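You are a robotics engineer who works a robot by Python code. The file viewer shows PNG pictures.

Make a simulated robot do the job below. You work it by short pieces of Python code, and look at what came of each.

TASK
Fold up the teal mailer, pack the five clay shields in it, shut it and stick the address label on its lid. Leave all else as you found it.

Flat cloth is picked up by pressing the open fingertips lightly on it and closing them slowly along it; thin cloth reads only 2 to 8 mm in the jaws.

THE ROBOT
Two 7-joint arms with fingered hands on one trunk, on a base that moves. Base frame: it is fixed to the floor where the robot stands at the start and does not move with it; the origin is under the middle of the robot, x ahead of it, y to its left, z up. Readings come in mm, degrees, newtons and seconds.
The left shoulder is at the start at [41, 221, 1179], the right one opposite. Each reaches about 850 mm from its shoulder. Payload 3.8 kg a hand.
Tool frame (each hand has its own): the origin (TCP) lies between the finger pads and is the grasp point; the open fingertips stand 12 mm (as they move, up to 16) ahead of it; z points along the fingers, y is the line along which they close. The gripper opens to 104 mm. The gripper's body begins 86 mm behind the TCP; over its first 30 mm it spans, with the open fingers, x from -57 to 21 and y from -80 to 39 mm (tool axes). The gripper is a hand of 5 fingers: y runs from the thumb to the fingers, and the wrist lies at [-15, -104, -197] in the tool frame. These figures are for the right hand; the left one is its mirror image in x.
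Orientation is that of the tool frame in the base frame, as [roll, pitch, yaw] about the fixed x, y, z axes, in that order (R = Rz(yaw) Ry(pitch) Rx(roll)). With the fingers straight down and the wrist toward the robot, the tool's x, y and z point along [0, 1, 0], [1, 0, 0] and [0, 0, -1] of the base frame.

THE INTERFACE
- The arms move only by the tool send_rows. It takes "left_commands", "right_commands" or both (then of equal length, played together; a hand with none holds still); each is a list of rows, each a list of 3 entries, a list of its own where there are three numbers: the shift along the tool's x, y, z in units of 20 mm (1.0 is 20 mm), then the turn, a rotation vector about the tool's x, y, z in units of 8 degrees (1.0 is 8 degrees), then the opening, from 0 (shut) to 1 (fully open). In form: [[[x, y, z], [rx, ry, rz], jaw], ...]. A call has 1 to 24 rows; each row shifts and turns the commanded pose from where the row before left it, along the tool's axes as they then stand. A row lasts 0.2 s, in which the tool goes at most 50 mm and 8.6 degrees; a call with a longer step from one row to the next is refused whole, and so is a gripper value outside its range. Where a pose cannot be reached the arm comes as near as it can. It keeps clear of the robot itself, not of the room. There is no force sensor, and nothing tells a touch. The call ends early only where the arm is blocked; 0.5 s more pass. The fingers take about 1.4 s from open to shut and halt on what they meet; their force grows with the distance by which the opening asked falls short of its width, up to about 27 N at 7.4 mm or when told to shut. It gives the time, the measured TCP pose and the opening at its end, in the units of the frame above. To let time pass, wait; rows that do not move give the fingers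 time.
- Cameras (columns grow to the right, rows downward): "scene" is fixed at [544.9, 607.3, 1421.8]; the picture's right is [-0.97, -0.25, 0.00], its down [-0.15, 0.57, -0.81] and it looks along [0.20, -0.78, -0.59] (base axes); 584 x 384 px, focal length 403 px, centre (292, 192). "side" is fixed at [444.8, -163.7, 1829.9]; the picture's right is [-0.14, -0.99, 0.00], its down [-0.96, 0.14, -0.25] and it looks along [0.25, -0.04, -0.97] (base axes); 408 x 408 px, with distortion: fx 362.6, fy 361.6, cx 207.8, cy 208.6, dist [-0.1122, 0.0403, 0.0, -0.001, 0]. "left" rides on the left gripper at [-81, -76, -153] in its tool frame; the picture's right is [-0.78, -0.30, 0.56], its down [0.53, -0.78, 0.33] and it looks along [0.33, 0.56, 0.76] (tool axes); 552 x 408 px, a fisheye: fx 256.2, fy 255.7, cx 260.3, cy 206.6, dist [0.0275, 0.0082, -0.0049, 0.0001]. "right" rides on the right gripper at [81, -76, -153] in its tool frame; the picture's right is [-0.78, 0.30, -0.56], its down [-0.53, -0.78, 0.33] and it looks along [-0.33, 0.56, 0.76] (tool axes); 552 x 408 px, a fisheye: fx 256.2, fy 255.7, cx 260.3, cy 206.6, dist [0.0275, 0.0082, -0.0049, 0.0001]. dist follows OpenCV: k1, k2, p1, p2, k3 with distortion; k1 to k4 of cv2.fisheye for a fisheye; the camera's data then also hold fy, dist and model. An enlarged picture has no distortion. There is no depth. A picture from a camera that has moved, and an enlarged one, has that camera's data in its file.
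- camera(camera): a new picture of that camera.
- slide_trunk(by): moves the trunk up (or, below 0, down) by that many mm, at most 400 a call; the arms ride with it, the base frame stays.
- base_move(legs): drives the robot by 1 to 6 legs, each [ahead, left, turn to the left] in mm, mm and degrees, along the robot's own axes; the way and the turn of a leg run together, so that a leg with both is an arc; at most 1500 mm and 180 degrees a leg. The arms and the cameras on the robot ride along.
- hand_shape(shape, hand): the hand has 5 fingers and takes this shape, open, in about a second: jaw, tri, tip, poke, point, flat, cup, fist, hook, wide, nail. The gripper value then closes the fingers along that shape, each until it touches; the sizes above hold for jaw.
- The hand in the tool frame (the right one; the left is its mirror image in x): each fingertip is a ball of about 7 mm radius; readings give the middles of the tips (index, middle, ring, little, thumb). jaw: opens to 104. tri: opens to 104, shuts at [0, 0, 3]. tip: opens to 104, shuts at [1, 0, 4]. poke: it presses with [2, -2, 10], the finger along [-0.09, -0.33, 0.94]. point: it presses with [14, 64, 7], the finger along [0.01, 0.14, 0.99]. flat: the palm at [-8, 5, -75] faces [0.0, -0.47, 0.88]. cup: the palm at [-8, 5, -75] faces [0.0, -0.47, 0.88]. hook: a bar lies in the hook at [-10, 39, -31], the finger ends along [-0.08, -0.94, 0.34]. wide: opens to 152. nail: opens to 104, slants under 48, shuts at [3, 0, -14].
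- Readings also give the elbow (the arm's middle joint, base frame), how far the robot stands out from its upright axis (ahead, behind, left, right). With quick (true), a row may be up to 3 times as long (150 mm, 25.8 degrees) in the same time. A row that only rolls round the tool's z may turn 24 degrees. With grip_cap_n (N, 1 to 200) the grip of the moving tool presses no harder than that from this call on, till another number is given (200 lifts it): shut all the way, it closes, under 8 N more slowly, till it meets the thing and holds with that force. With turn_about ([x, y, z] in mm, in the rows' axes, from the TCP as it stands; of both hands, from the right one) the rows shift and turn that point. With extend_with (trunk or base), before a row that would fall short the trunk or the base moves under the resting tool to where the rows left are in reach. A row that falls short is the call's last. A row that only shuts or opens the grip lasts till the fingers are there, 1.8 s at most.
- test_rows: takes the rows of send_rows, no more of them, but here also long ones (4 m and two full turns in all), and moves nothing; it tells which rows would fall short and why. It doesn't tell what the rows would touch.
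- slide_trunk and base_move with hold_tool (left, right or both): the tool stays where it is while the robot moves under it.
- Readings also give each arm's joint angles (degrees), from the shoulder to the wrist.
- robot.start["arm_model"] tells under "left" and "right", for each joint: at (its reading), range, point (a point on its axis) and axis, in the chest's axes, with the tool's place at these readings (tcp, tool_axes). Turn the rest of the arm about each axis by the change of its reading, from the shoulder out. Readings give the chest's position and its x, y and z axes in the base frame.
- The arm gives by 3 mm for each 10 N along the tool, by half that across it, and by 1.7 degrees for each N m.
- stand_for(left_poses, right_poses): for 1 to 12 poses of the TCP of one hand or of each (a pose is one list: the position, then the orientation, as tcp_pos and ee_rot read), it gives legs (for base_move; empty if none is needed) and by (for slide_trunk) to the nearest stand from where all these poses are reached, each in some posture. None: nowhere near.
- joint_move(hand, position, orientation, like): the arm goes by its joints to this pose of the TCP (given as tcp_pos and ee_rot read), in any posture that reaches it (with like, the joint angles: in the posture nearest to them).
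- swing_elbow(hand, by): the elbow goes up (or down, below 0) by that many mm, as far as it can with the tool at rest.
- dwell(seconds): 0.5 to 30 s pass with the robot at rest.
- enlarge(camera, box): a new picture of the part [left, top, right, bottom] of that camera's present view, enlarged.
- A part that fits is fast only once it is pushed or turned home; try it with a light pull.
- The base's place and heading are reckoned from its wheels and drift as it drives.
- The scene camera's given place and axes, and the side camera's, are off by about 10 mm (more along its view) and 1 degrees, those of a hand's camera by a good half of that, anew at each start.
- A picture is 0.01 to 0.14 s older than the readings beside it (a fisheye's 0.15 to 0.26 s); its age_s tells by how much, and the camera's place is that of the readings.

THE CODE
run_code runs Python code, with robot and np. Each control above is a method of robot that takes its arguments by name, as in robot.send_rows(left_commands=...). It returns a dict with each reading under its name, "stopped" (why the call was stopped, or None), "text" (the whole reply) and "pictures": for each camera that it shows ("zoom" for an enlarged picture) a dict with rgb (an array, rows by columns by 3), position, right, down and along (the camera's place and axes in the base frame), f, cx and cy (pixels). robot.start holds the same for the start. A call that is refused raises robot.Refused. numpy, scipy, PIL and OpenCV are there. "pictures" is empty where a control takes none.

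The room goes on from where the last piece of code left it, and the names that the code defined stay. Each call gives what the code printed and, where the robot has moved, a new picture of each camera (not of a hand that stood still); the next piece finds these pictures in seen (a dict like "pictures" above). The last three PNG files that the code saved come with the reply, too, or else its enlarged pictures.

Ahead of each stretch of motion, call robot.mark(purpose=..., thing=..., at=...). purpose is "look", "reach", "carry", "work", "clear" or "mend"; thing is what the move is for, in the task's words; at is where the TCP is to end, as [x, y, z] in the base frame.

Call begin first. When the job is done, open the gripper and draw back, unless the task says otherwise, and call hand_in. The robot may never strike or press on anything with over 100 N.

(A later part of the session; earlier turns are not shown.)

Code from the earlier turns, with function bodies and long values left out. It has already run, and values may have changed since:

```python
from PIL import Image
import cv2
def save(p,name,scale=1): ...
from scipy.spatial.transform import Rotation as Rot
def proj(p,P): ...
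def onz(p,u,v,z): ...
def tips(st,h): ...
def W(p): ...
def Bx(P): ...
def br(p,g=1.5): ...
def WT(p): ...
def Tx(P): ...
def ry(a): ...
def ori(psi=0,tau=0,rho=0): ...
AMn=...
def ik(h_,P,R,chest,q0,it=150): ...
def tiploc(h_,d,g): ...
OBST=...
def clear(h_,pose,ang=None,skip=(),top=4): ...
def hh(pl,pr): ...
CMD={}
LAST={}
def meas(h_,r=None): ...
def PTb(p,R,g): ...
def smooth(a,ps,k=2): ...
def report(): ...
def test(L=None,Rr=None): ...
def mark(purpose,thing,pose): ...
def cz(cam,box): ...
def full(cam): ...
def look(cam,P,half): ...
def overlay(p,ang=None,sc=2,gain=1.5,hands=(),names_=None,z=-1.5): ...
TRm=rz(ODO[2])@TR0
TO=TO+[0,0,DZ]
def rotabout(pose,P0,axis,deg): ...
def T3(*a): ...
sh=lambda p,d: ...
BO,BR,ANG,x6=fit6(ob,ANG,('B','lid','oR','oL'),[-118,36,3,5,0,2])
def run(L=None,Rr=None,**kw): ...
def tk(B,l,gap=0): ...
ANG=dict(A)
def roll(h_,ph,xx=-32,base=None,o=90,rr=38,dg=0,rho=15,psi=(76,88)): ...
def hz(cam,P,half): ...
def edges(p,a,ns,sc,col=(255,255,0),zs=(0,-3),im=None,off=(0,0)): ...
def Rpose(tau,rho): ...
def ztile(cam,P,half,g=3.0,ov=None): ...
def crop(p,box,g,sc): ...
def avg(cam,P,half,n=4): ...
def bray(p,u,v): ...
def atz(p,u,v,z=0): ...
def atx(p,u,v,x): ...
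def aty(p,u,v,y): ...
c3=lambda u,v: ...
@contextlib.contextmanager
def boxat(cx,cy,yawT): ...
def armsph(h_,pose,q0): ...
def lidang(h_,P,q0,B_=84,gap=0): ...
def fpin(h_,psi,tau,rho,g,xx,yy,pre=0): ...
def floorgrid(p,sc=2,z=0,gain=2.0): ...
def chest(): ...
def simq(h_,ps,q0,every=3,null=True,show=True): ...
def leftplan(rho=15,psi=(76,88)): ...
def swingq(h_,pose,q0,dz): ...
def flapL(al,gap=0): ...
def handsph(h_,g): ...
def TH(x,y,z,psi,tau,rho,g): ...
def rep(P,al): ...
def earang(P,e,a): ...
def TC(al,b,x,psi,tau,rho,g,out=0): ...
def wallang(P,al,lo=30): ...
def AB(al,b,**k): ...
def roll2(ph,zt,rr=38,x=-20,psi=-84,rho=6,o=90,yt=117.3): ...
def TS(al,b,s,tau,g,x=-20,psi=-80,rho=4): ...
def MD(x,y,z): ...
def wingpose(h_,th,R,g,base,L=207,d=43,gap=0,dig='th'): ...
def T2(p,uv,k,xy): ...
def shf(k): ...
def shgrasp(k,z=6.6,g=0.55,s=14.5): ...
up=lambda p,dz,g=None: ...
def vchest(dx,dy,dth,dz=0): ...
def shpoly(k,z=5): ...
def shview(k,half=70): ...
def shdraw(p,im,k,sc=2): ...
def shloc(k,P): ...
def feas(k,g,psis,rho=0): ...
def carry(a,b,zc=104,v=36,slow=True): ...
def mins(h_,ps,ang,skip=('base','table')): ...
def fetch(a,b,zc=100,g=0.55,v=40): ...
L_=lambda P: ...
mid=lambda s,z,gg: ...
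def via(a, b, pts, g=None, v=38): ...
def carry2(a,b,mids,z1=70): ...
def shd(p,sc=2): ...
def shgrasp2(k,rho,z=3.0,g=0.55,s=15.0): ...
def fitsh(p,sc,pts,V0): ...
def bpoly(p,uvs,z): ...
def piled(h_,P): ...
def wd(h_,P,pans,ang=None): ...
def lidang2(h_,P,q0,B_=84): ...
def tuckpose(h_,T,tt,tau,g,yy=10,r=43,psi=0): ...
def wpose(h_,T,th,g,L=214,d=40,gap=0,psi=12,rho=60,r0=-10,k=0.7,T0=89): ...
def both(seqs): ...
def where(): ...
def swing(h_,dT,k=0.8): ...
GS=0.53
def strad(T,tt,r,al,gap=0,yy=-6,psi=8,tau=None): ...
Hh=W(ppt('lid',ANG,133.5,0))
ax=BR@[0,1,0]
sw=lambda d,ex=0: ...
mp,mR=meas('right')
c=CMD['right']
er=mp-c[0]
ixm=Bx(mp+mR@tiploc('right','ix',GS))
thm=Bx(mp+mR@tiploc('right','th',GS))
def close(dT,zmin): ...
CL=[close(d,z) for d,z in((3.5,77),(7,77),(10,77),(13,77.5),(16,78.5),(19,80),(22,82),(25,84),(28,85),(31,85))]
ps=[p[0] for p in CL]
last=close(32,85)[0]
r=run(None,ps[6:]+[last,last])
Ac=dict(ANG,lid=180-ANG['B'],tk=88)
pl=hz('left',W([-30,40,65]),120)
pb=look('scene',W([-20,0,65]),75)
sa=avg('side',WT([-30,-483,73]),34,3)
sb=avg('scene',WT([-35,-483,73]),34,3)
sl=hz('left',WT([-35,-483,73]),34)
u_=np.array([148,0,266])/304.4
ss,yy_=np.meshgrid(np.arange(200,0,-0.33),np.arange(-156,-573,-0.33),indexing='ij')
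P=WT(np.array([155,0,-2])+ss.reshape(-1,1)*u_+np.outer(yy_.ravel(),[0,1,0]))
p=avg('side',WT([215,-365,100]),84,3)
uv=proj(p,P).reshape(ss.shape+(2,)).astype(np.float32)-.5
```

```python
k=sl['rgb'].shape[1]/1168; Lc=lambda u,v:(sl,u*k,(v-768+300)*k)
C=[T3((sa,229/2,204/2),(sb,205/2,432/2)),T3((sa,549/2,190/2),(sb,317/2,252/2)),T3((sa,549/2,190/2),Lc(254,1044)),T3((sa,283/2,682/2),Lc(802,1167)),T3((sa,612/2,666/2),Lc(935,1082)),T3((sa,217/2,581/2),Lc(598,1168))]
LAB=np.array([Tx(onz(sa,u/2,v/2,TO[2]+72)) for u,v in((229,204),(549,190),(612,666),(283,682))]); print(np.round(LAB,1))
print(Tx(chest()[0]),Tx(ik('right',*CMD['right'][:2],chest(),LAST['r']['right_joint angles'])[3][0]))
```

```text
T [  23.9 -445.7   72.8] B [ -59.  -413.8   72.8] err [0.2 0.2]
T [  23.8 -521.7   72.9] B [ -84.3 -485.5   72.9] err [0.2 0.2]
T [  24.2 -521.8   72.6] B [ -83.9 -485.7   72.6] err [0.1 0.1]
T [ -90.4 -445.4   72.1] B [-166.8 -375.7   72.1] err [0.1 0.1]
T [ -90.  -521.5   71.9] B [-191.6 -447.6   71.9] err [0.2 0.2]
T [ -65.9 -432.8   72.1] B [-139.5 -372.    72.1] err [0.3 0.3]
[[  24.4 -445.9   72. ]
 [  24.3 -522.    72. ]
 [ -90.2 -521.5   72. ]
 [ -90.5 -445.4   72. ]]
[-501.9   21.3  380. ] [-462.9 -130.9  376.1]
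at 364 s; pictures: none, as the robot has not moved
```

```python
ANG.update(lid=180-ANG['B'],tk=86,wL=89,wR=89)
OBST['disp']=([-58,-544,0],[53,-423,71]); OBST['bar']=([-66,-535,68],[-57,-432,72]); LBO=OBST.pop('label')
LC=np.array([-33,-483.6,72.3])
def lpick(psi,tau,g=0.0,xp=-79.5): R=ori(psi,tau,0); return PTb(np.array([xp,-483.6,72.3])-R@[0,-0.5,3.3],R,g)
def lplace(Pk,phi,dz=0,xc=4.5,yc=-20):
    # label frame at pick (table) -> far edge on the lid, near end raised by phi
    far=WT([24.2,-483.6,72.3]); Rl=BR@ry(phi)@TRm.T; t=W([xc+57.2,yc,67.3+dz]); return (t+Rl@(Pk[0]-far),Rl@Pk[1],Pk[2])
qR=LAST['r']['right_joint angles']
for psi in(0,-15,-30,-45):
  for tau in(70,78,86):
    P=lpick(psi,tau); q,e1,e2,pts=ik('right',P[0],P[1],chest(),[10,40,-20,90,-60,-60,60]); c=clear('right',(P[0],P[1],0.25),None,(),2)
    Pa=lpick(psi,88); out=[]
    print(psi,tau,np.round(q),round(e1),np.round(Tx(pts[3])),np.round(Tx(pts[5])),c)
  for phi in(12,15,18):
    Q=lplace(lpick(psi,90),phi); q,e1,e2,pts=ik('right',Q[0],Q[1],chest(),q); print('    place',phi,np.round(q),round(e1),np.round(Tx(pts[3])),np.round(Tx(pts[5])),clear('right',Q,ANG,(),2))
```

```text
0 70 [ -2.  87. -55.  92. -91. -80. 171.] 3 [-453. -491.  337.] [-304. -499.   43.] [(13.1, 'bar', 'md2'), (17.5, 'disp', 'md2')]
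0 78 [  1.  80. -56.  85. -95. -86. 171.] 4 [-454. -484.  302.] [-297. -499.   13.] [(14.9, 'bar', 'md2'), (19.2, 'disp', 'th2')]
0 86 [  7.  74. -61.  76. -98. -93. 171.] 6 [-447. -473.  270.] [-287. -499.  -17.] [(15.2, 'bar', 'th2'), (16.4, 'disp', 'th2')]
    place 12 [  22.   54.  -77.  113. -104.  -69.  132.] 0 [-405. -418.  188.] [-289. -154.   29.] [(2.9, 'F', 'th1'), (4.1, 'lid', 'th1')]
    place 15 [  20.   55.  -74.  117. -101.  -65.  129.] 0 [-412. -423.  193.] [-290. -155.   46.] [(10.0, 'F', 'th1'), (10.5, 'lid', 'th1')]
    place 18 [ 17.  56. -71. 120. -98. -61. 126.] 0 [-419. -427.  196.] [-291. -155.   62.] [(16.9, 'lid', 'th1'), (16.9, 'tk', 'th1')]
-15 70 [-41.  75.  -7. 101. -86. -72. 158.] 0 [-503. -480.  299.] [-300. -440.   43.] [(12.9, 'bar', 'ix2'), (17.1, 'disp', 'ix2')]
-15 78 [-20.  74. -30.  94. -89. -83. 160.] 0 [-482. -477.  280.] [-294. -442.   12.] [(14.5, 'bar', 'ix2'), (19.0, 'disp', 'th2')]
-15 86 [-12.  67. -33.  85. -97. -87. 163.] 0 [-482. -462.  245.] [-284. -444.  -17.] [(15.1, 'bar', 'th2'), (16.3, 'disp', 'th2')]
    place 12 [  11.   44.  -68.  113. -104.  -72.  115.] 0 [-434. -381.  147.] [-304. -104.   28.] [(2.7, 'F', 'th1'), (4.0, 'lid', 'th1')]
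    place 15 [   9.   45.  -65.  116. -101.  -69.  112.] 0 [-440. -386.  150.] [-305. -104.   45.] [(9.8, 'F', 'th1'), (10.4, 'lid', 'th1')]
    place 18 [  7.  45. -63. 120. -97. -65. 108.] 0 [-446. -388.  152.] [-306. -104.   62.] [(16.8, 'lid', 'th1'), (16.8, 'tk', 'th1')]
-30 70 [-33.  48.   3. 106. -91. -58. 137.] 0 [-565. -417.  207.] [-281. -385.   43.] [(12.8, 'bar', 'ix2'), (16.7, 'disp', 'ix2')]
-30 78 [-26.  56. -11.  99. -92. -74. 142.] 0 [-529. -437.  217.] [-276. -388.   12.] [(12.9, 'table', 'cam'), (14.2, 'bar', 'ix2')]
-30 86 [-18.  54. -19.  90. -97. -82. 147.] 0 [-510. -431.  201.] [-267. -393.  -17.] [(-9.9, 'table', 'cam'), (15.0, 'bar', 'th2')]
    place 12 [   5.   31.  -62.  108. -107.  -77.  102.] 0 [-457. -330.  113.] [-305.  -51.   25.] [(1.5, 'F', 'th1'), (3.3, 'lid', 'th1')]
    place 15 [   3.   32.  -60.  112. -105.  -74.   98.] 0 [-461. -333.  114.] [-307.  -52.   41.] [(8.5, 'F', 'th1'), (9.7, 'lid', 'th1')]
    place 18 [   2.   32.  -59.  115. -102.  -71.   94.] 0 [-466. -335.  115.] [-308.  -52.   56.] [(15.6, 'F', 'th1'), (16.2, 'lid', 'th1')]
-45 70 [-24.  33.   2. 107. -89. -60. 118.] 0 [-560. -359.  149.] [-249. -336.   43.] [(12.8, 'bar', 'ix2'), (16.7, 'disp', 'ix2')]
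-45 78 [-20.  38.  -6.  99. -94. -71. 126.] 0 [-538. -379.  156.] [-244. -340.   12.] [(8.2, 'table', 'cam'), (14.0, 'bar', 'ix2')]
-45 86 [ -14.   40.  -12.   91. -100.  -80.  132.] 0 [-517. -382.  152.] [-237. -348.  -17.] [(-16.4, 'table', 'cam'), (14.8, 'bar', 'th2')]
    place 12 [   3.   19.  -58.  100. -112.  -84.   93.] 0 [-465. -271.   91.] [-293.   -0.   19.] [(-1.2, 'F', 'th1'), (1.9, 'lid', 'th1')]
    place 15 [   2.   20.  -57.  104. -110.  -81.   88.] 0 [-469. -275.   92.] [-295.   -1.   33.] [(4.3, 'F', 'th0'), (8.2, 'lid', 'th1')]
    place 18 [   1.   20.  -57.  107. -108.  -79.   84.] 0 [-472. -277.   93.] [-296.   -2.   48.] [(10.4, 'F', 'th0'), (14.6, 'lid', 'th1')]
at 364 s; pictures: none, as the robot has not moved
```

```python
PSL,TAL=-23,76; Pk=lpick(PSL,TAL,0.3); pre=(Pk[0]-TRm@(ori(PSL,0,0)[:,1])*34,Pk[1],0.3)
c=CMD['right']; l1=[up(c,5),up(c,14),sh(c,[0,-3,28])]
ps=via(l1[-1],pre,[(Bx(WT([-60,-150,135])),0.25,36),(Bx(WT([-75,-330,120])),0.7,38),(Bx(WT([-122,-440,88])),0.97,34),(Bx(pre[0]),1,20)],g=0.3)
Rp=smooth(l1[-1],ps,1); OBST['label']=LBO; print(len(Rp),mins('right',Rp,ANG,())); o=simq('right',l1+Rp+[Pk],LAST['r']['right_joint angles'],2); test(None,l1+Rp+[Pk])
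print(min(hh(CMD['left'],p) for p in Rp))
mark('clear','teal mailer: lid',l1[-1]); r=run(None,l1+[l1[-1]])
pl=hz('left',W([-30,30,65]),120); save(overlay(pl,None,1.6,2.0),'c.png')
pb=look('scene',W([-20,0,65]),75); save(overlay(pb,ANG,2,1.8,names_=['F','lid']),'b.png')
```

```text
16 [((14.3, 'label', 'ix2'), 15), ((22.1, 'label', 'ix2'), 14), ((25.6, 'label', 'th2'), 13), ((33.3, 'lid', 'md2'), 0)]
0 [-43.  -0.  83.] [ 40.  39. -47. 126.  40. -89.  34.] dq 5 e 0 elb [-312. -365.  186.]
2 [-43.  -3. 106.] [ 51.  44. -55. 127.  48. -87.  40.] dq 6 e 0 elb [-291. -386.  228.]
4 [-42. -55. 120.] [ 52.  57. -57. 134.  41. -77.  46.] dq 6 e 0 elb [-324. -433.  264.]
6 [ -44. -107.  133.] [ 48.  70. -56. 139.  29. -67.  54.] dq 7 e 0 elb [-370. -466.  295.]
8 [ -65. -162.  130.] [ 36.  85. -56. 143.   4. -56.  74.] dq 15 e 11 elb [-425. -489.  342.]
9 [ -77. -189.  127.] [ 31.  91. -58. 143. -14. -55.  89.] dq 17 e 13 elb [-442. -492.  365.]
10 [ -89. -217.  125.] [ 28.  95. -62. 143. -30. -57. 102.] dq 16 e 0 elb [-451. -493.  380.]
12 [-116. -271.  119.] [ 23.  96. -69. 136. -54. -68. 123.] dq 10 e 0 elb [-455. -493.  382.]
14 [-154. -316.  104.] [ 17.  92. -73. 125. -67. -84. 136.] dq 8 e 0 elb [-453. -493.  362.]
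16 [-190. -358.   88.] [ 11.  86. -72. 113. -73. -96. 146.] dq 6 e 0 elb [-451. -490.  330.]
18 [-197. -390.   74.] [  4.  82. -64. 103. -74. -97. 151.] dq 4 e 0 elb [-454. -485.  308.]
19 [-171. -413.   74.] [  4.  79. -58.  99. -74. -90. 152.] dq 6 e 0 elb [-452. -482.  297.]
right 20 right hand would fall short: row 9, 10 (row 9: joint 4 at its end (1 is at the shoulder); short by 10.0 mm and 2.0 degrees; another posture of the arm reaches the last pose; with extend_with the robot looks for a place from which the rows are in reach)
right fingertips at the last pose, as now bent (base frame): [[599.0, -494.0, 911.0], [592.0, -509.0, 912.0], [580.0, -522.0, 914.0], [564.0, -529.0, 919.0], [581.0, -491.0, 844.0]]
(83.4, 'ix2', 'ix1')
left tcpB [ 14.4  98.5 105.3] err [-3.   2.3  2.1] rot [ 0.2 -0.2 -0.1] gap 41.0 q [  3.  46. -25. 127.  51. -23.  20.] elbT [-449.  444.  160.]
right tcpB [-43.7  -3.5 108.5] err [-0.3 -0.1  2.6] rot [ 0.  -0.  -0.2] gap 55.1 q [ 38.  34. -40. 127.  40. -96.  31.] elbT [-311. -351.  174.]
at 365 s; pictures: scene, right, side, c.png, b.png
```

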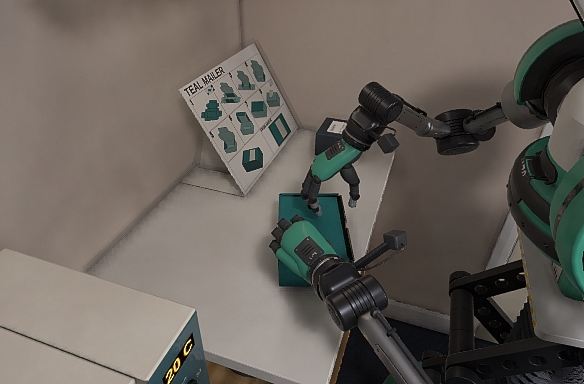

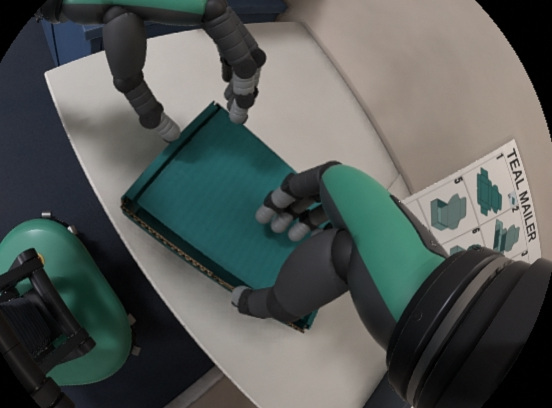

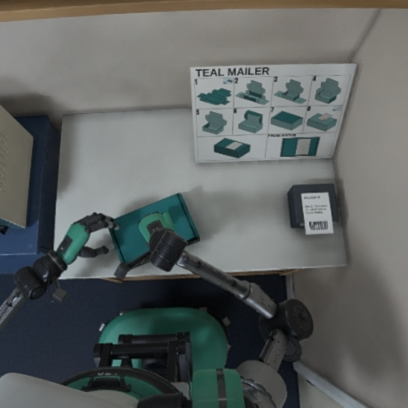

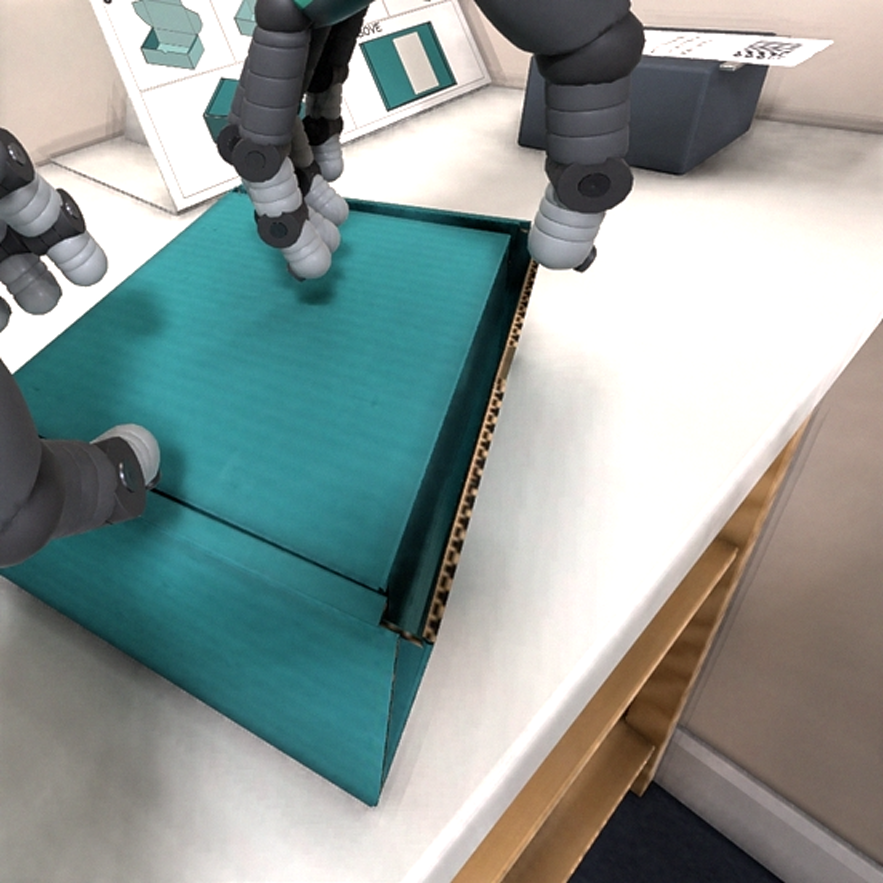

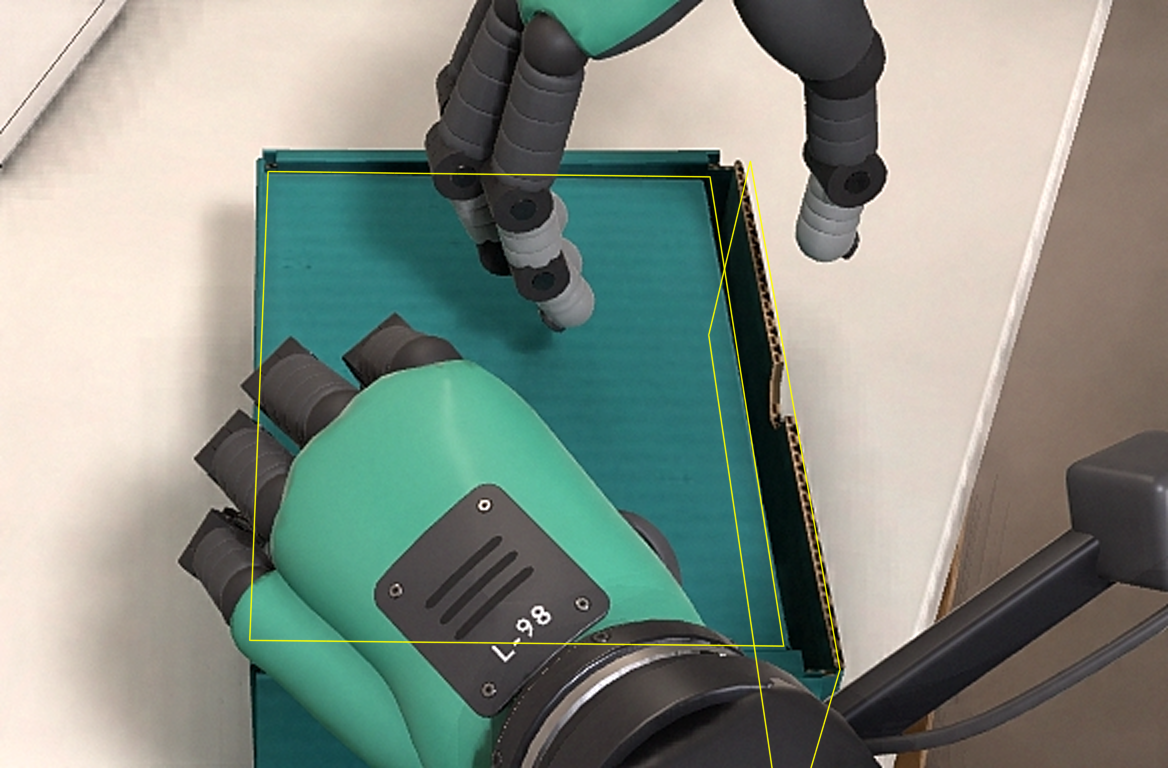

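```python
ps_={c:full(c) for c in ['scene','side','right']}
save(ps_['scene'],'a.png',2); save(ps_['side'],'b.png',2); save(ps_['right'],'c.png',2)
```

```text
at 365 s; pictures: a.png, b.png, c.png
```

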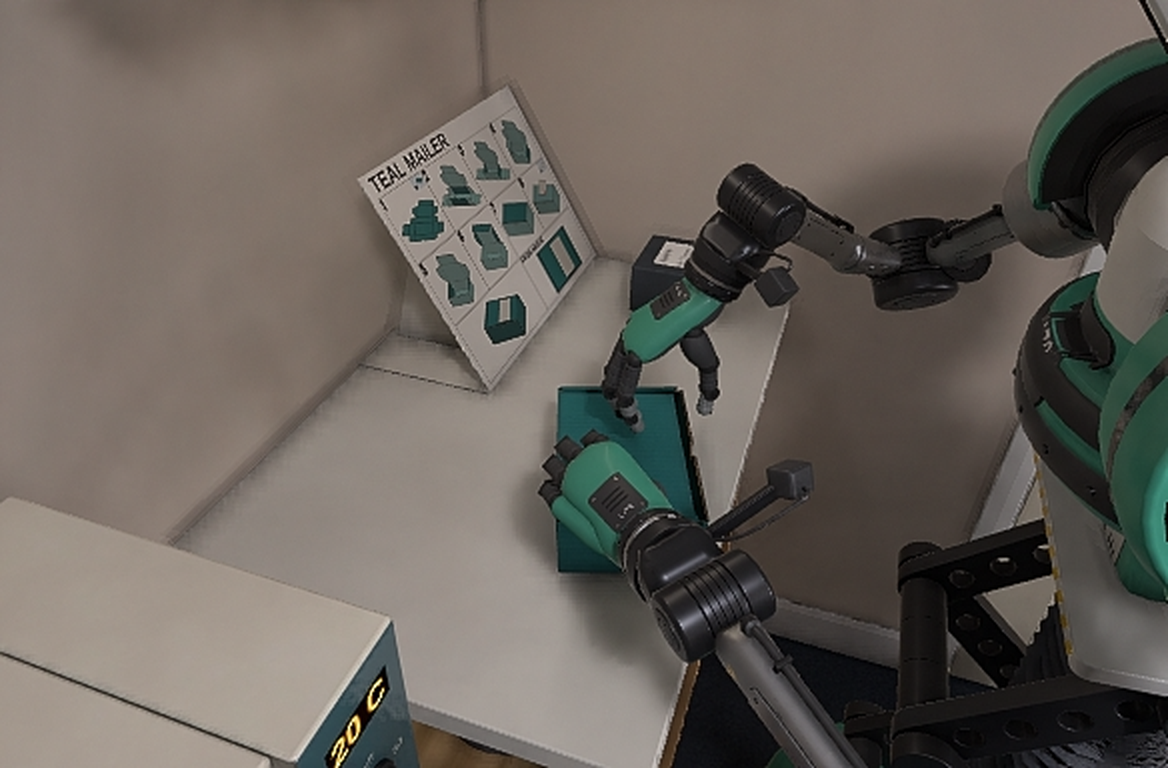

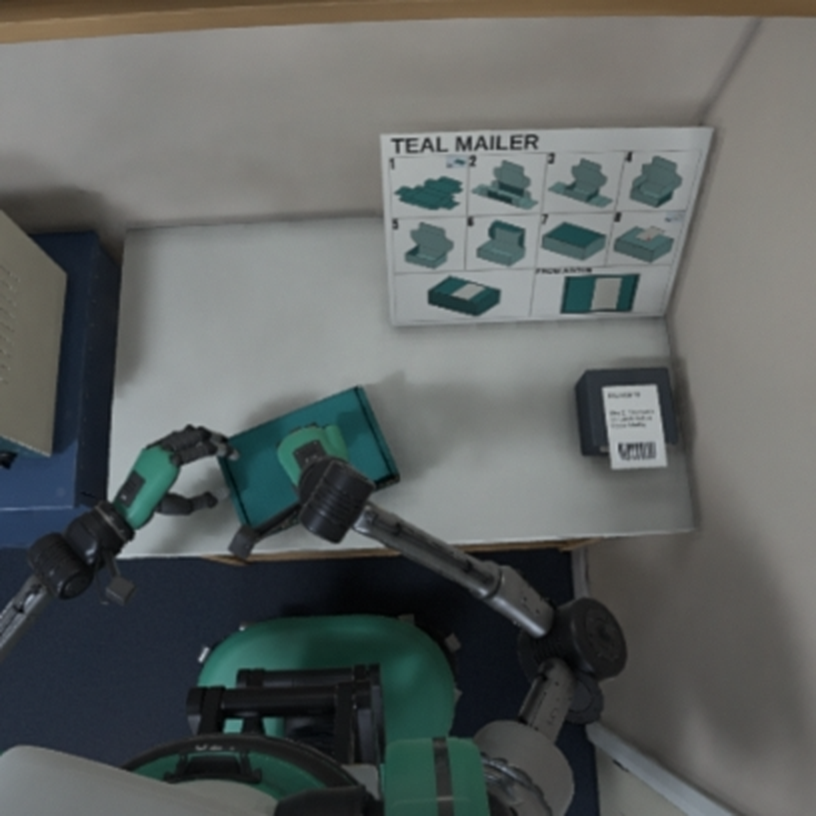

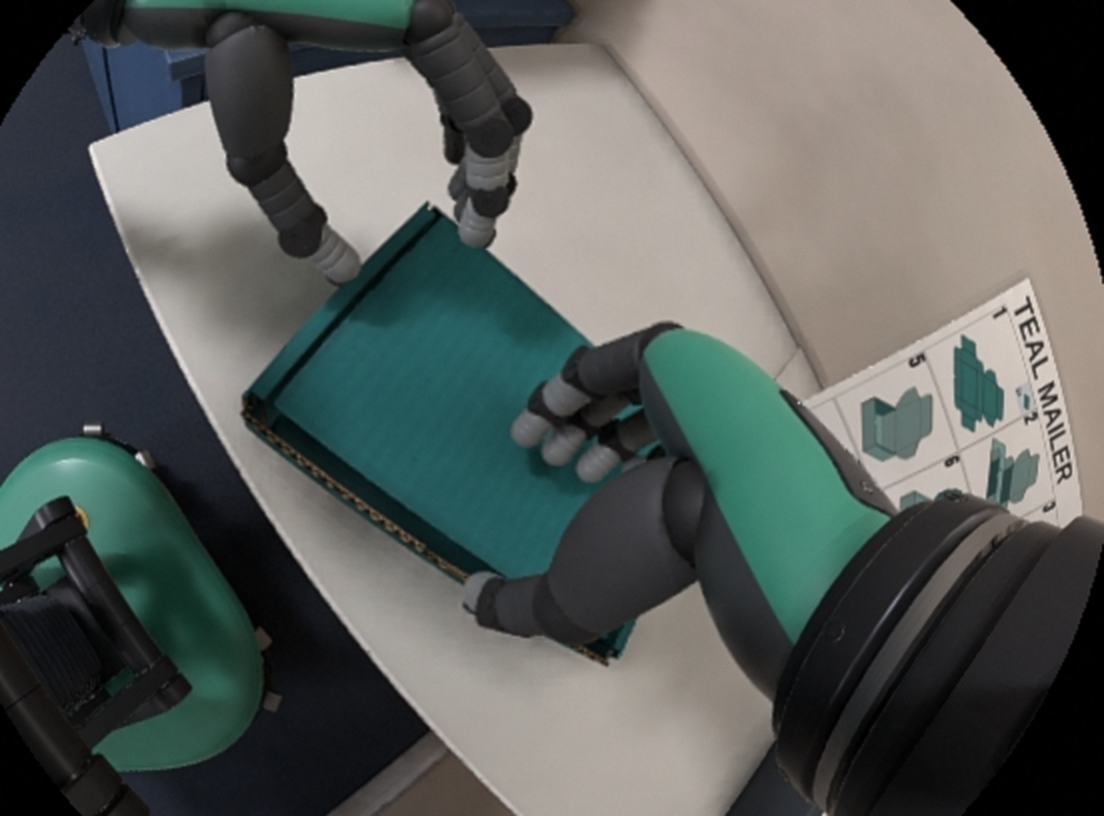

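```python
p=cz('side',[262,100,342,165]); save(p,'a.png',2)
p=cz('side',[195,125,345,168]); save(p,'b.png',2)
p=cz('side',[282,178,346,242]); save(p,'c.png',2)
print(LAST['r']['robot x, y, heading'], Tx(LAST['r']['right_elbow']))
print(AMn['right']['rng'])
```

```text
[219.1, 51.0, -5.4] [-311.3 -350.8  174.2]
[[ -66.  170.]
 [ -23.  147.]
 [-147.  147.]
 [   2.  144.]
 [-164.  164.]
 [-115.  115.]
 [-172.  172.]]
at 365 s; pictures: a.png, b.png, c.png
```

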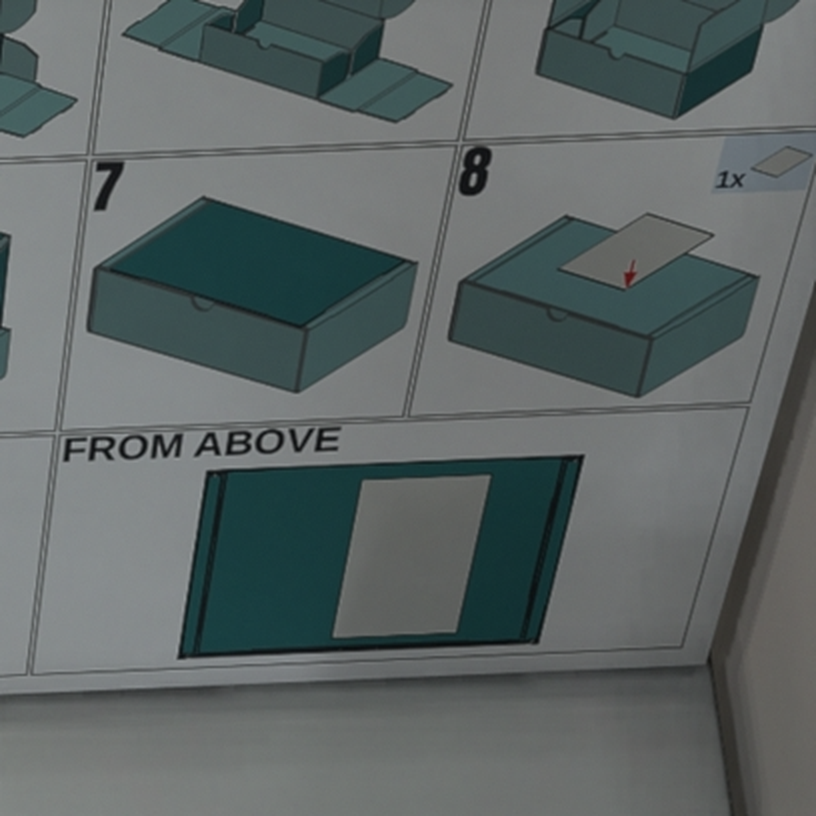

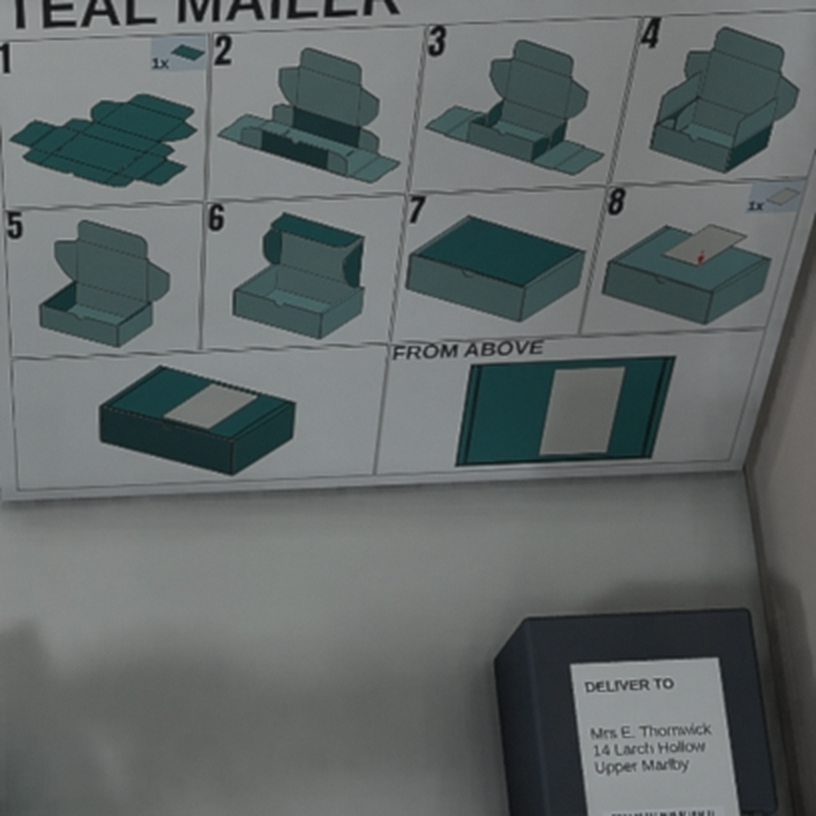

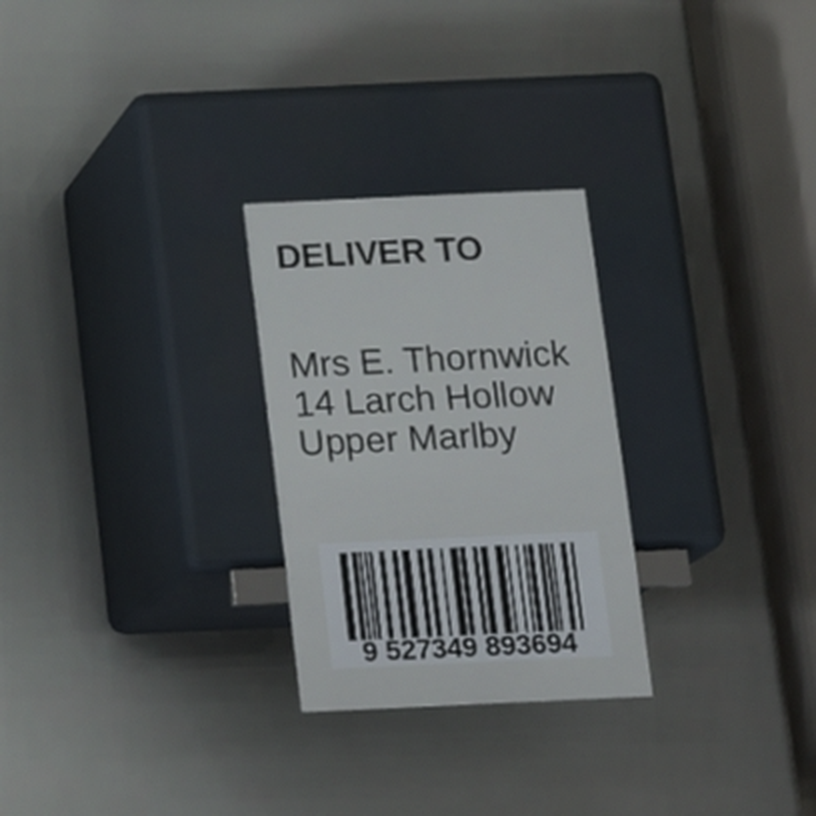

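```python
r=LAST['r']; q0=r['right_joint angles']
print('Pk',Tx(Pk[0]),'pre',Tx(pre[0]), pre[2])
print('cur T',Tx(CMD['right'][0]), np.round(TRm.T@CMD['right'][1],2))
print(np.round(TRm.T@Pk[1],2))
o=simq('right',Rp,q0,every=1)
wr=lambda P:Tx(P[0]+P[1]@[-15,-104,-197])
q,e1,e2,pts=ik('right',Pk[0],Pk[1],chest(),o[-1][0]); print(np.round(q),np.round(Tx(pts)))
for i,P in enumerate(Rp): print(i,np.round(Tx(P[0])),np.round(wr(P)),round(np.linalg.norm(wr(P)-Tx(pts[1]))))
```

```text
Pk [ -82.3 -482.4   73.6] pre [-113.6 -469.1   73.6] 0.3
cur T [-97.3 -53.2 105.9] [[-0.5  0.9 -0.2]
 [ 0.9  0.4 -0.1]
 [ 0.  -0.2 -1. ]]
[[ 0.4  0.2  0.9]
 [ 0.9 -0.1 -0.4]
 [ 0.   1.  -0.2]]
0 [-43. -29. 113.] [ 39.  44. -43. 131.  39. -89.  35.] dq 9 e 0 elb [-323. -386.  199.]
1 [-42. -55. 120.] [ 39.  51. -43. 134.  37. -82.  39.] dq 8 e 0 elb [-338. -414.  221.]
2 [-41. -81. 128.] [ 37.  58. -42. 137.  34. -77.  42.] dq 7 e 0 elb [-357. -436.  240.]
3 [ -44. -107.  133.] [ 33.  65. -40. 139.  29. -70.  47.] dq 7 e 0 elb [-381. -456.  261.]
4 [ -53. -135.  132.] [ 26.  74. -38. 142.  19. -62.  56.] dq 10 e 0 elb [-409. -474.  291.]
5 [ -65. -162.  130.] [ 17.  84. -36. 143.   4. -56.  71.] dq 15 e 9 elb [-432. -487.  332.]
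6 [ -77. -189.  127.] [ 12.  92. -38. 143. -14. -54.  90.] dq 18 e 11 elb [-441. -491.  369.]
7 [ -89. -217.  125.] [ 10.  96. -44. 143. -30. -58. 105.] dq 16 e 0 elb [-445. -491.  389.]
8 [-102. -244.  122.] [  9.  98. -50. 140. -43. -63. 116.] dq 13 e 0 elb [-447. -491.  393.]
9 [-116. -271.  119.] [  8.  97. -55. 136. -53. -70. 124.] dq 10 e 0 elb [-449. -491.  388.]
10 [-134. -294.  112.] [  8.  95. -59. 131. -61. -77. 131.] dq 8 e 0 elb [-450. -492.  378.]
11 [-154. -316.  104.] [  6.  93. -62. 125. -67. -84. 136.] dq 7 e 0 elb [-451. -492.  364.]
12 [-175. -338.   96.] [  5.  90. -64. 119. -71. -91. 141.] dq 7 e 0 elb [-453. -490.  346.]
13 [-190. -358.   88.] [  2.  86. -63. 113. -73. -95. 146.] dq 6 e 0 elb [-455. -488.  330.]
14 [-196. -375.   81.] [  0.  84. -60. 107. -74. -96. 149.] dq 5 e 0 elb [-457. -486.  317.]
15 [-197. -390.   74.] [ -3.  81. -56. 103. -75. -95. 151.] dq 4 e 0 elb [-459. -483.  306.]
[-27.  68. -17.  98. -86. -78. 150.] [[-464. -129.  376.]
 [-464. -198.  376.]
 [-482. -279.  348.]
 [-506. -465.  261.]
 [-438. -466.  175.]
 [-288. -411.   20.]
 [-241. -431.   41.]]
0 [-88. -77. 113.] [-164. -123.  318.] 315
1 [ -79. -102.  120.] [-176. -144.  317.] 299
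2 [ -69. -126.  128.] [-187. -163.  314.] 286
3 [ -63. -151.  133.] [-200. -183.  306.] 274
4 [ -63. -180.  132.] [-219. -205.  289.] 260
5 [ -65. -210.  130.] [-240. -227.  268.] 250
6 [ -68. -240.  127.] [-258. -247.  244.] 250
7 [ -70. -270.  125.] [-272. -267.  219.] 257
8 [ -73. -300.  122.] [-284. -286.  193.] 271
9 [ -77. -329.  119.] [-294. -305.  165.] 291
10 [ -87. -358.  112.] [-306. -322.  135.] 313
11 [ -99. -385.  104.] [-317. -339.  104.] 339
12 [-110. -412.   96.] [-325. -356.   74.] 368
13 [-118. -437.   88.] [-328. -372.   49.] 395
14 [-118. -455.   81.] [-325. -386.   32.] 415
15 [-114. -469.   74.] [-319. -398.   20.] 433
at 365 s; pictures: none, as the robot has not moved
```

```python
from scipy.interpolate import CubicSpline, PchipInterpolator
def spl(a,b,pts,n,g=None,ease=True):
    # pts: (table point, share of the turn); n rows
    rv=Rot.from_matrix(a[1].T@b[1]).as_rotvec()
    X=np.array([Tx(a[0])]+[p for p,s in pts]+[Tx(b[0])],float); S=np.array([0]+[s for p,s in pts]+[1.])
    d=np.sqrt((np.diff(X,axis=0)**2).sum(1)+(np.diff(S)*np.degrees(np.linalg.norm(rv))*5)**2); t=np.r_[0,np.cumsum(d)]/d.sum()
    cx=CubicSpline(t,X,bc_type='natural'); cs=PchipInterpolator(t,S)
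    u=np.linspace(0,1,n+1)[1:]
    if ease: u=0.7*u+0.3*(3*u**2-2*u**3)
    return [(WT(cx(k)),a[1]@Rot.from_rotvec(rv*float(cs(k))).as_matrix(),b[2] if g is None else g) for k in u]
a=CMD['right']
print(np.degrees(Rot.from_matrix(a[1].T@pre[1]).magnitude()))
Rp=spl(a,pre,[((-50,-150,116),0.14),((-42,-280,100),0.52),((-110,-405,84),0.9)],18)
for i,P in enumerate(Rp): print(i,np.round(Tx(P[0])),np.round(wr(P)),round(np.linalg.norm(wr(P)-[-464,-198,376])),clear('right',P,ANG,(),2), round(np.linalg.norm(P[0]-(Rp[i-1] if i else a)[0])), round(np.degrees(Rot.from_matrix(P[1].T@(Rp[i-1] if i else a)[1]).magnitude()),1))
o=simq('right',Rp+[Pk],q0,every=2)
test(None,Rp+[Pk])
```

```text
96.81424294859947
0 [-86. -75. 109.] [-149. -122.  318.] 329 [(28.5, 'lid', 'md2'), (35.8, 'tk', 'th2')] 25 2.5
1 [-73. -99. 112.] [-148. -145.  318.] 326 [(32.7, 'lid', 'md2'), (37.8, 'tk', 'th2')] 27 3.1
2 [ -61. -125.  115.] [-149. -168.  315.] 322 [(35.7, 'iR', 'md2'), (35.7, 'sR', 'md2')] 29 3.7
3 [ -50. -151.  116.] [-152. -192.  310.] 319 [(37.1, 'oR', 'th2'), (37.1, 'sR', 'th2')] 29 4.4
4 [ -40. -177.  116.] [-161. -214.  300.] 313 [(44.3, 'oR', 'th2'), (44.3, 'sR', 'th2')] 27 5.3
5 [ -34. -202.  113.] [-174. -233.  285.] 306 [(59.1, 'oR', 'th2'), (59.1, 'sR', 'th2')] 26 6.3
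6 [ -31. -226.  110.] [-191. -250.  265.] 300 [(76.2, 'oR', 'th2'), (76.2, 'sR', 'th2')] 24 7.0
7 [ -33. -249.  106.] [-210. -264.  241.] 295 [(89.6, 'table', 'th2'), (93.2, 'oR', 'th2')] 23 7.4
8 [ -38. -270.  102.] [-230. -276.  215.] 294 [(83.2, 'table', 'th2'), (108.1, 'oR', 'th1')] 23 7.3
9 [ -48. -291.   98.] [-251. -287.  190.] 296 [(77.8, 'table', 'th2'), (104.6, 'disp', 'lt2')] 23 6.9
10 [ -61. -311.   96.] [-273. -296.  164.] 302 [(73.4, 'table', 'th2'), (87.0, 'disp', 'lt2')] 24 7.0
11 [ -75. -330.   93.] [-292. -305.  139.] 312 [(69.6, 'table', 'th2'), (72.5, 'disp', 'rg2')] 25 6.9
12 [ -89. -351.   91.] [-308. -316.  114.] 327 [(59.1, 'disp', 'rg2'), (62.7, 'bar', 'rg2')] 25 6.5
13 [-100. -373.   88.] [-319. -328.   91.] 346 [(48.7, 'label', 'rg2'), (51.8, 'bar', 'rg2')] 25 5.9
14 [-108. -397.   85.] [-324. -344.   69.] 367 [(33.5, 'label', 'rg2'), (44.6, 'bar', 'md2')] 25 5.2
15 [-112. -422.   81.] [-325. -361.   51.] 390 [(22.7, 'label', 'md2'), (39.3, 'bar', 'ix2')] 25 4.4
16 [-113. -446.   77.] [-322. -380.   34.] 412 [(16.5, 'label', 'ix2'), (37.2, 'bar', 'ix2')] 25 3.7
17 [-114. -469.   74.] [-319. -398.   20.] 433 [(14.3, 'label', 'ix2'), (36.4, 'bar', 'ix2')] 23 3.1
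0 [-40. -28. 109.] [ 41.  42. -43. 128.  43. -89.  33.] dq 8 e 0 elb [-316. -381.  200.]
2 [-33. -83. 115.] [ 43.  55. -44. 129.  45. -77.  35.] dq 6 e 0 elb [-339. -428.  242.]
4 [ -31. -139.  116.] [ 38.  67. -42. 131.  39. -64.  39.] dq 7 e 0 elb [-378. -461.  276.]
6 [ -38. -188.  110.] [ 26.  79. -40. 134.  19. -50.  58.] dq 13 e 0 elb [-419. -482.  315.]
8 [ -59. -228.  102.] [ 13.  89. -41. 135. -18. -48.  92.] dq 19 e 0 elb [-440. -490.  353.]
10 [ -94. -258.   96.] [  6.  92. -49. 133. -47. -61. 117.] dq 13 e 0 elb [-446. -491.  366.]
12 [-134. -287.   91.] [  3.  91. -56. 128. -64. -77. 129.] dq 8 e 0 elb [-450. -491.  354.]
14 [-168. -324.   85.] [ -1.  87. -58. 119. -72. -89. 139.] dq 5 e 0 elb [-454. -489.  335.]
16 [-189. -369.   77.] [ -4.  83. -55. 108. -75. -94. 147.] dq 5 e 0 elb [-459. -486.  315.]
18 [-171. -413.   74.] [ -6.  78. -46.  98. -76. -88. 152.] dq 7 e 0 elb [-462. -479.  291.]
right 19 every row is in reach
right fingertips at the last pose, as now bent (base frame): [[600.0, -494.0, 912.0], [592.0, -509.0, 913.0], [580.0, -522.0, 914.0], [564.0, -529.0, 919.0], [581.0, -491.0, 845.0]]
at 365 s; pictures: scene, side
```

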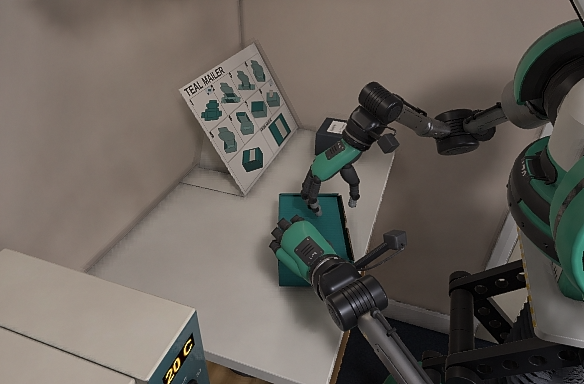

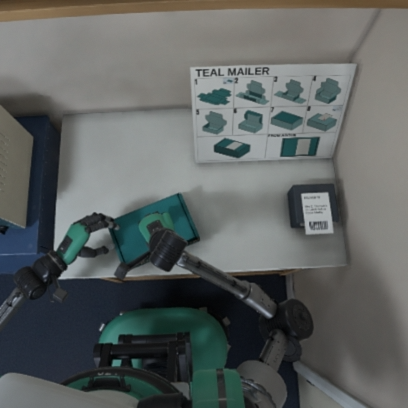

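```python
mark('reach','address label',Pk)
run(None,Rp+[Rp[-1]],grip_cap_n=15); report()
p=full('right'); save(br(p,1.3),'a.png',2)
save(br(look('scene',WT([-90,-470,70]),50)),'b.png',1.5)
save(br(look('side',WT([-90,-470,70]),45)),'c.png',2)
```

```text
left tcpB [ 14.4  98.8 105.1] err [-3.   2.5  1.9] rot [ 0.2 -0.1 -0.1] gap 41.0 q [  2.  46. -25. 127.  51. -23.  20.] elbT [-449.  444.  160.]
right tcpB [-198.7 -390.8   75.7] err [-2.1 -0.5  2.1] rot [-0.1 -0.4 -0.3] gap 32.4 q [-19.  -4.  38. 104. -12.  35.  27.] elbT [-567. -195.  100.]
left tcpB [ 14.4  98.8 105.1] err [-3.   2.5  1.9] rot [ 0.2 -0.1 -0.1] gap 41.0 q [  2.  46. -25. 127.  51. -23.  20.] elbT [-449.  444.  160.]
right tcpB [-198.7 -390.8   75.7] err [-2.1 -0.5  2.1] rot [-0.1 -0.4 -0.3] gap 32.4 q [-19.  -4.  38. 104. -12.  35.  27.] elbT [-567. -195.  100.]
at 369 s; pictures: scene, right, side, a.png, b.png, c.png
```

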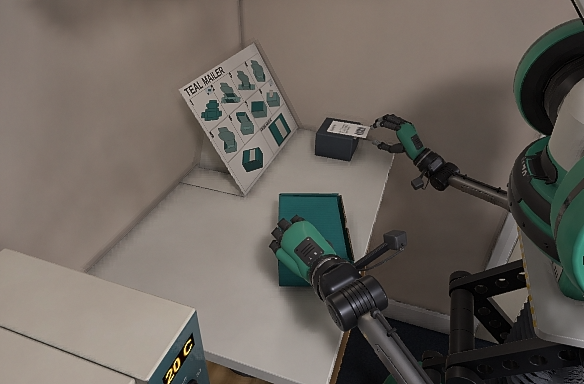

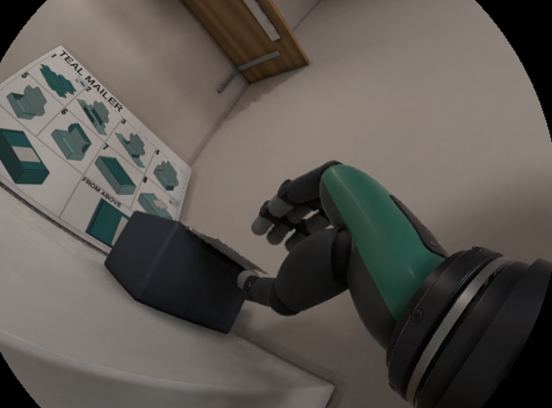

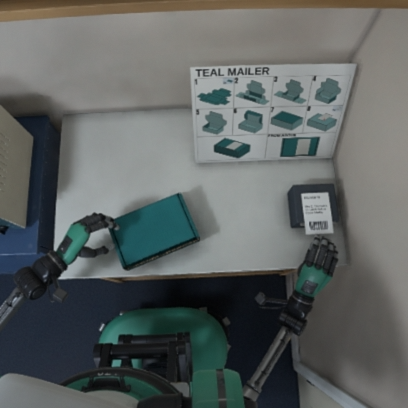

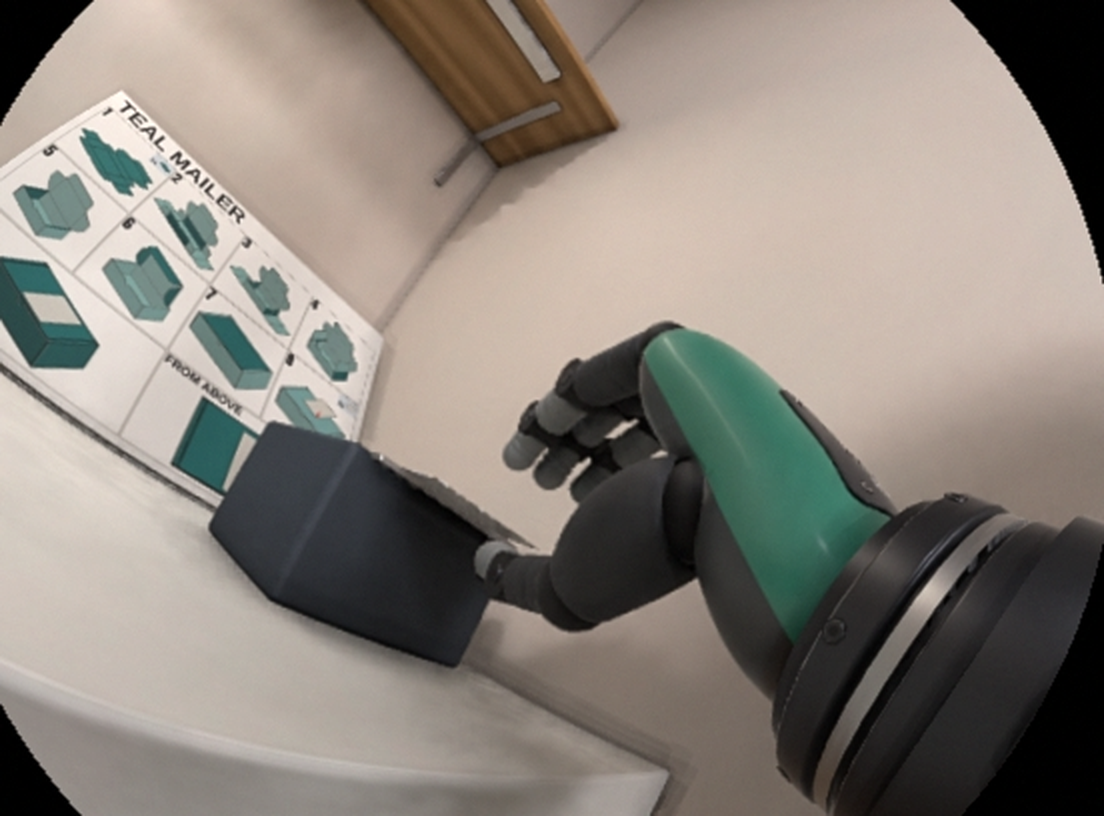

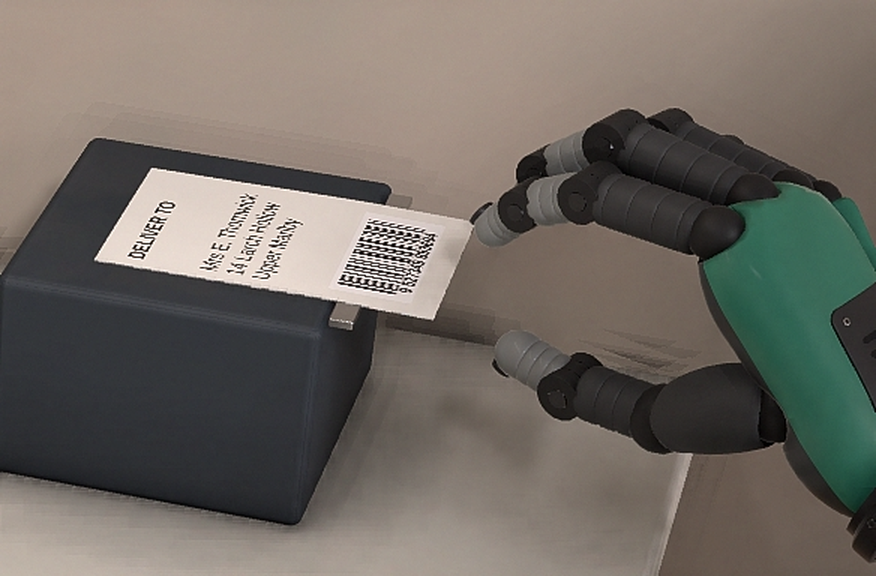

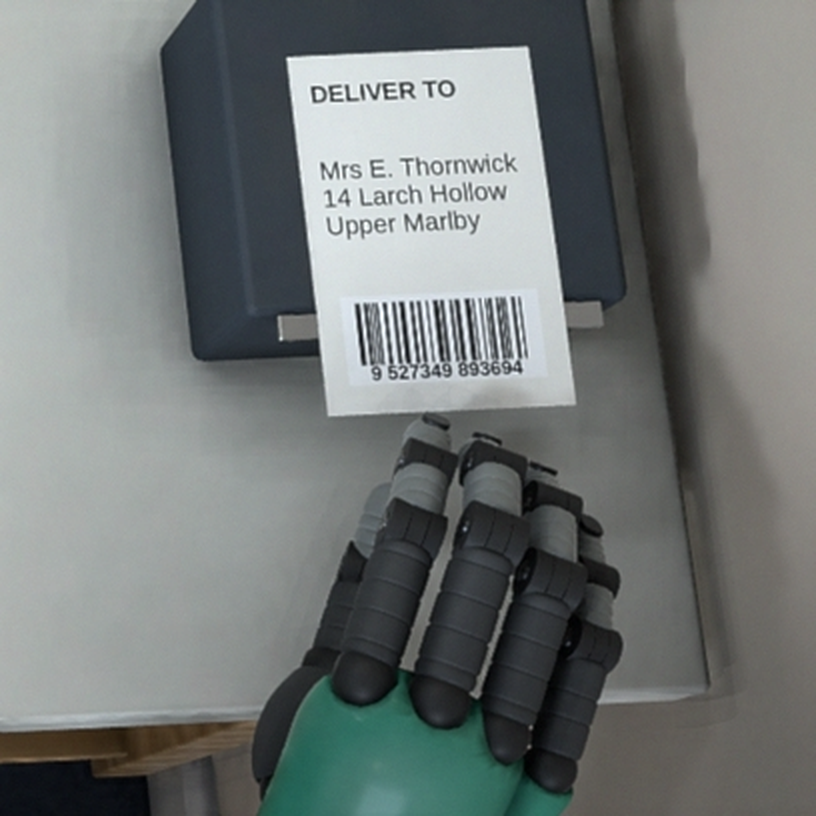

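```python
ph=hz('right',WT([-85,-480,72]),55); sc_=look('scene',WT([-90,-470,70]),50); sd_=look('side',WT([-90,-470,70]),45)
LC={'nL':[-90.3,-445.6,72.3],'nR':[-90.3,-521.7,72.3],'fL':[24.2,-445.6,72.3],'fR':[24.2,-521.7,72.3]}
tp=tips(LAST['r'],'right'); print(np.round(Tx(tp),1))
from PIL import ImageDraw
def drawpts(p,pts,sc=2,g=1.5,col=(255,0,0)):
    im=Image.fromarray(br(p,g)['rgb'] if isinstance(br(p,g),dict) else br(p,g)); im=im.resize((int(im.width*sc),int(im.height*sc)),Image.LANCZOS); d=ImageDraw.Draw(im)
    for P in pts:
        u,v=proj(p,P)[0]*sc; d.ellipse([u-3,v-3,u+3,v+3],outline=col)
    return np.array(im)
pts=[WT(v) for v in LC.values()]+list(tp)
save(drawpts(ph,pts,2,2.0),'a.png'); save(drawpts(sc_,pts,1.5),'b.png'); save(drawpts(sd_,pts,2),'c.png')
```

```text
[[-105.1 -468.1   95.7]
 [-111.1 -483.    96.8]
 [-122.1 -498.1   98. ]
 [-137.6 -506.6  103. ]
 [-118.2 -468.6   52.9]]
at 369 s; pictures: a.png, b.png, c.png
```

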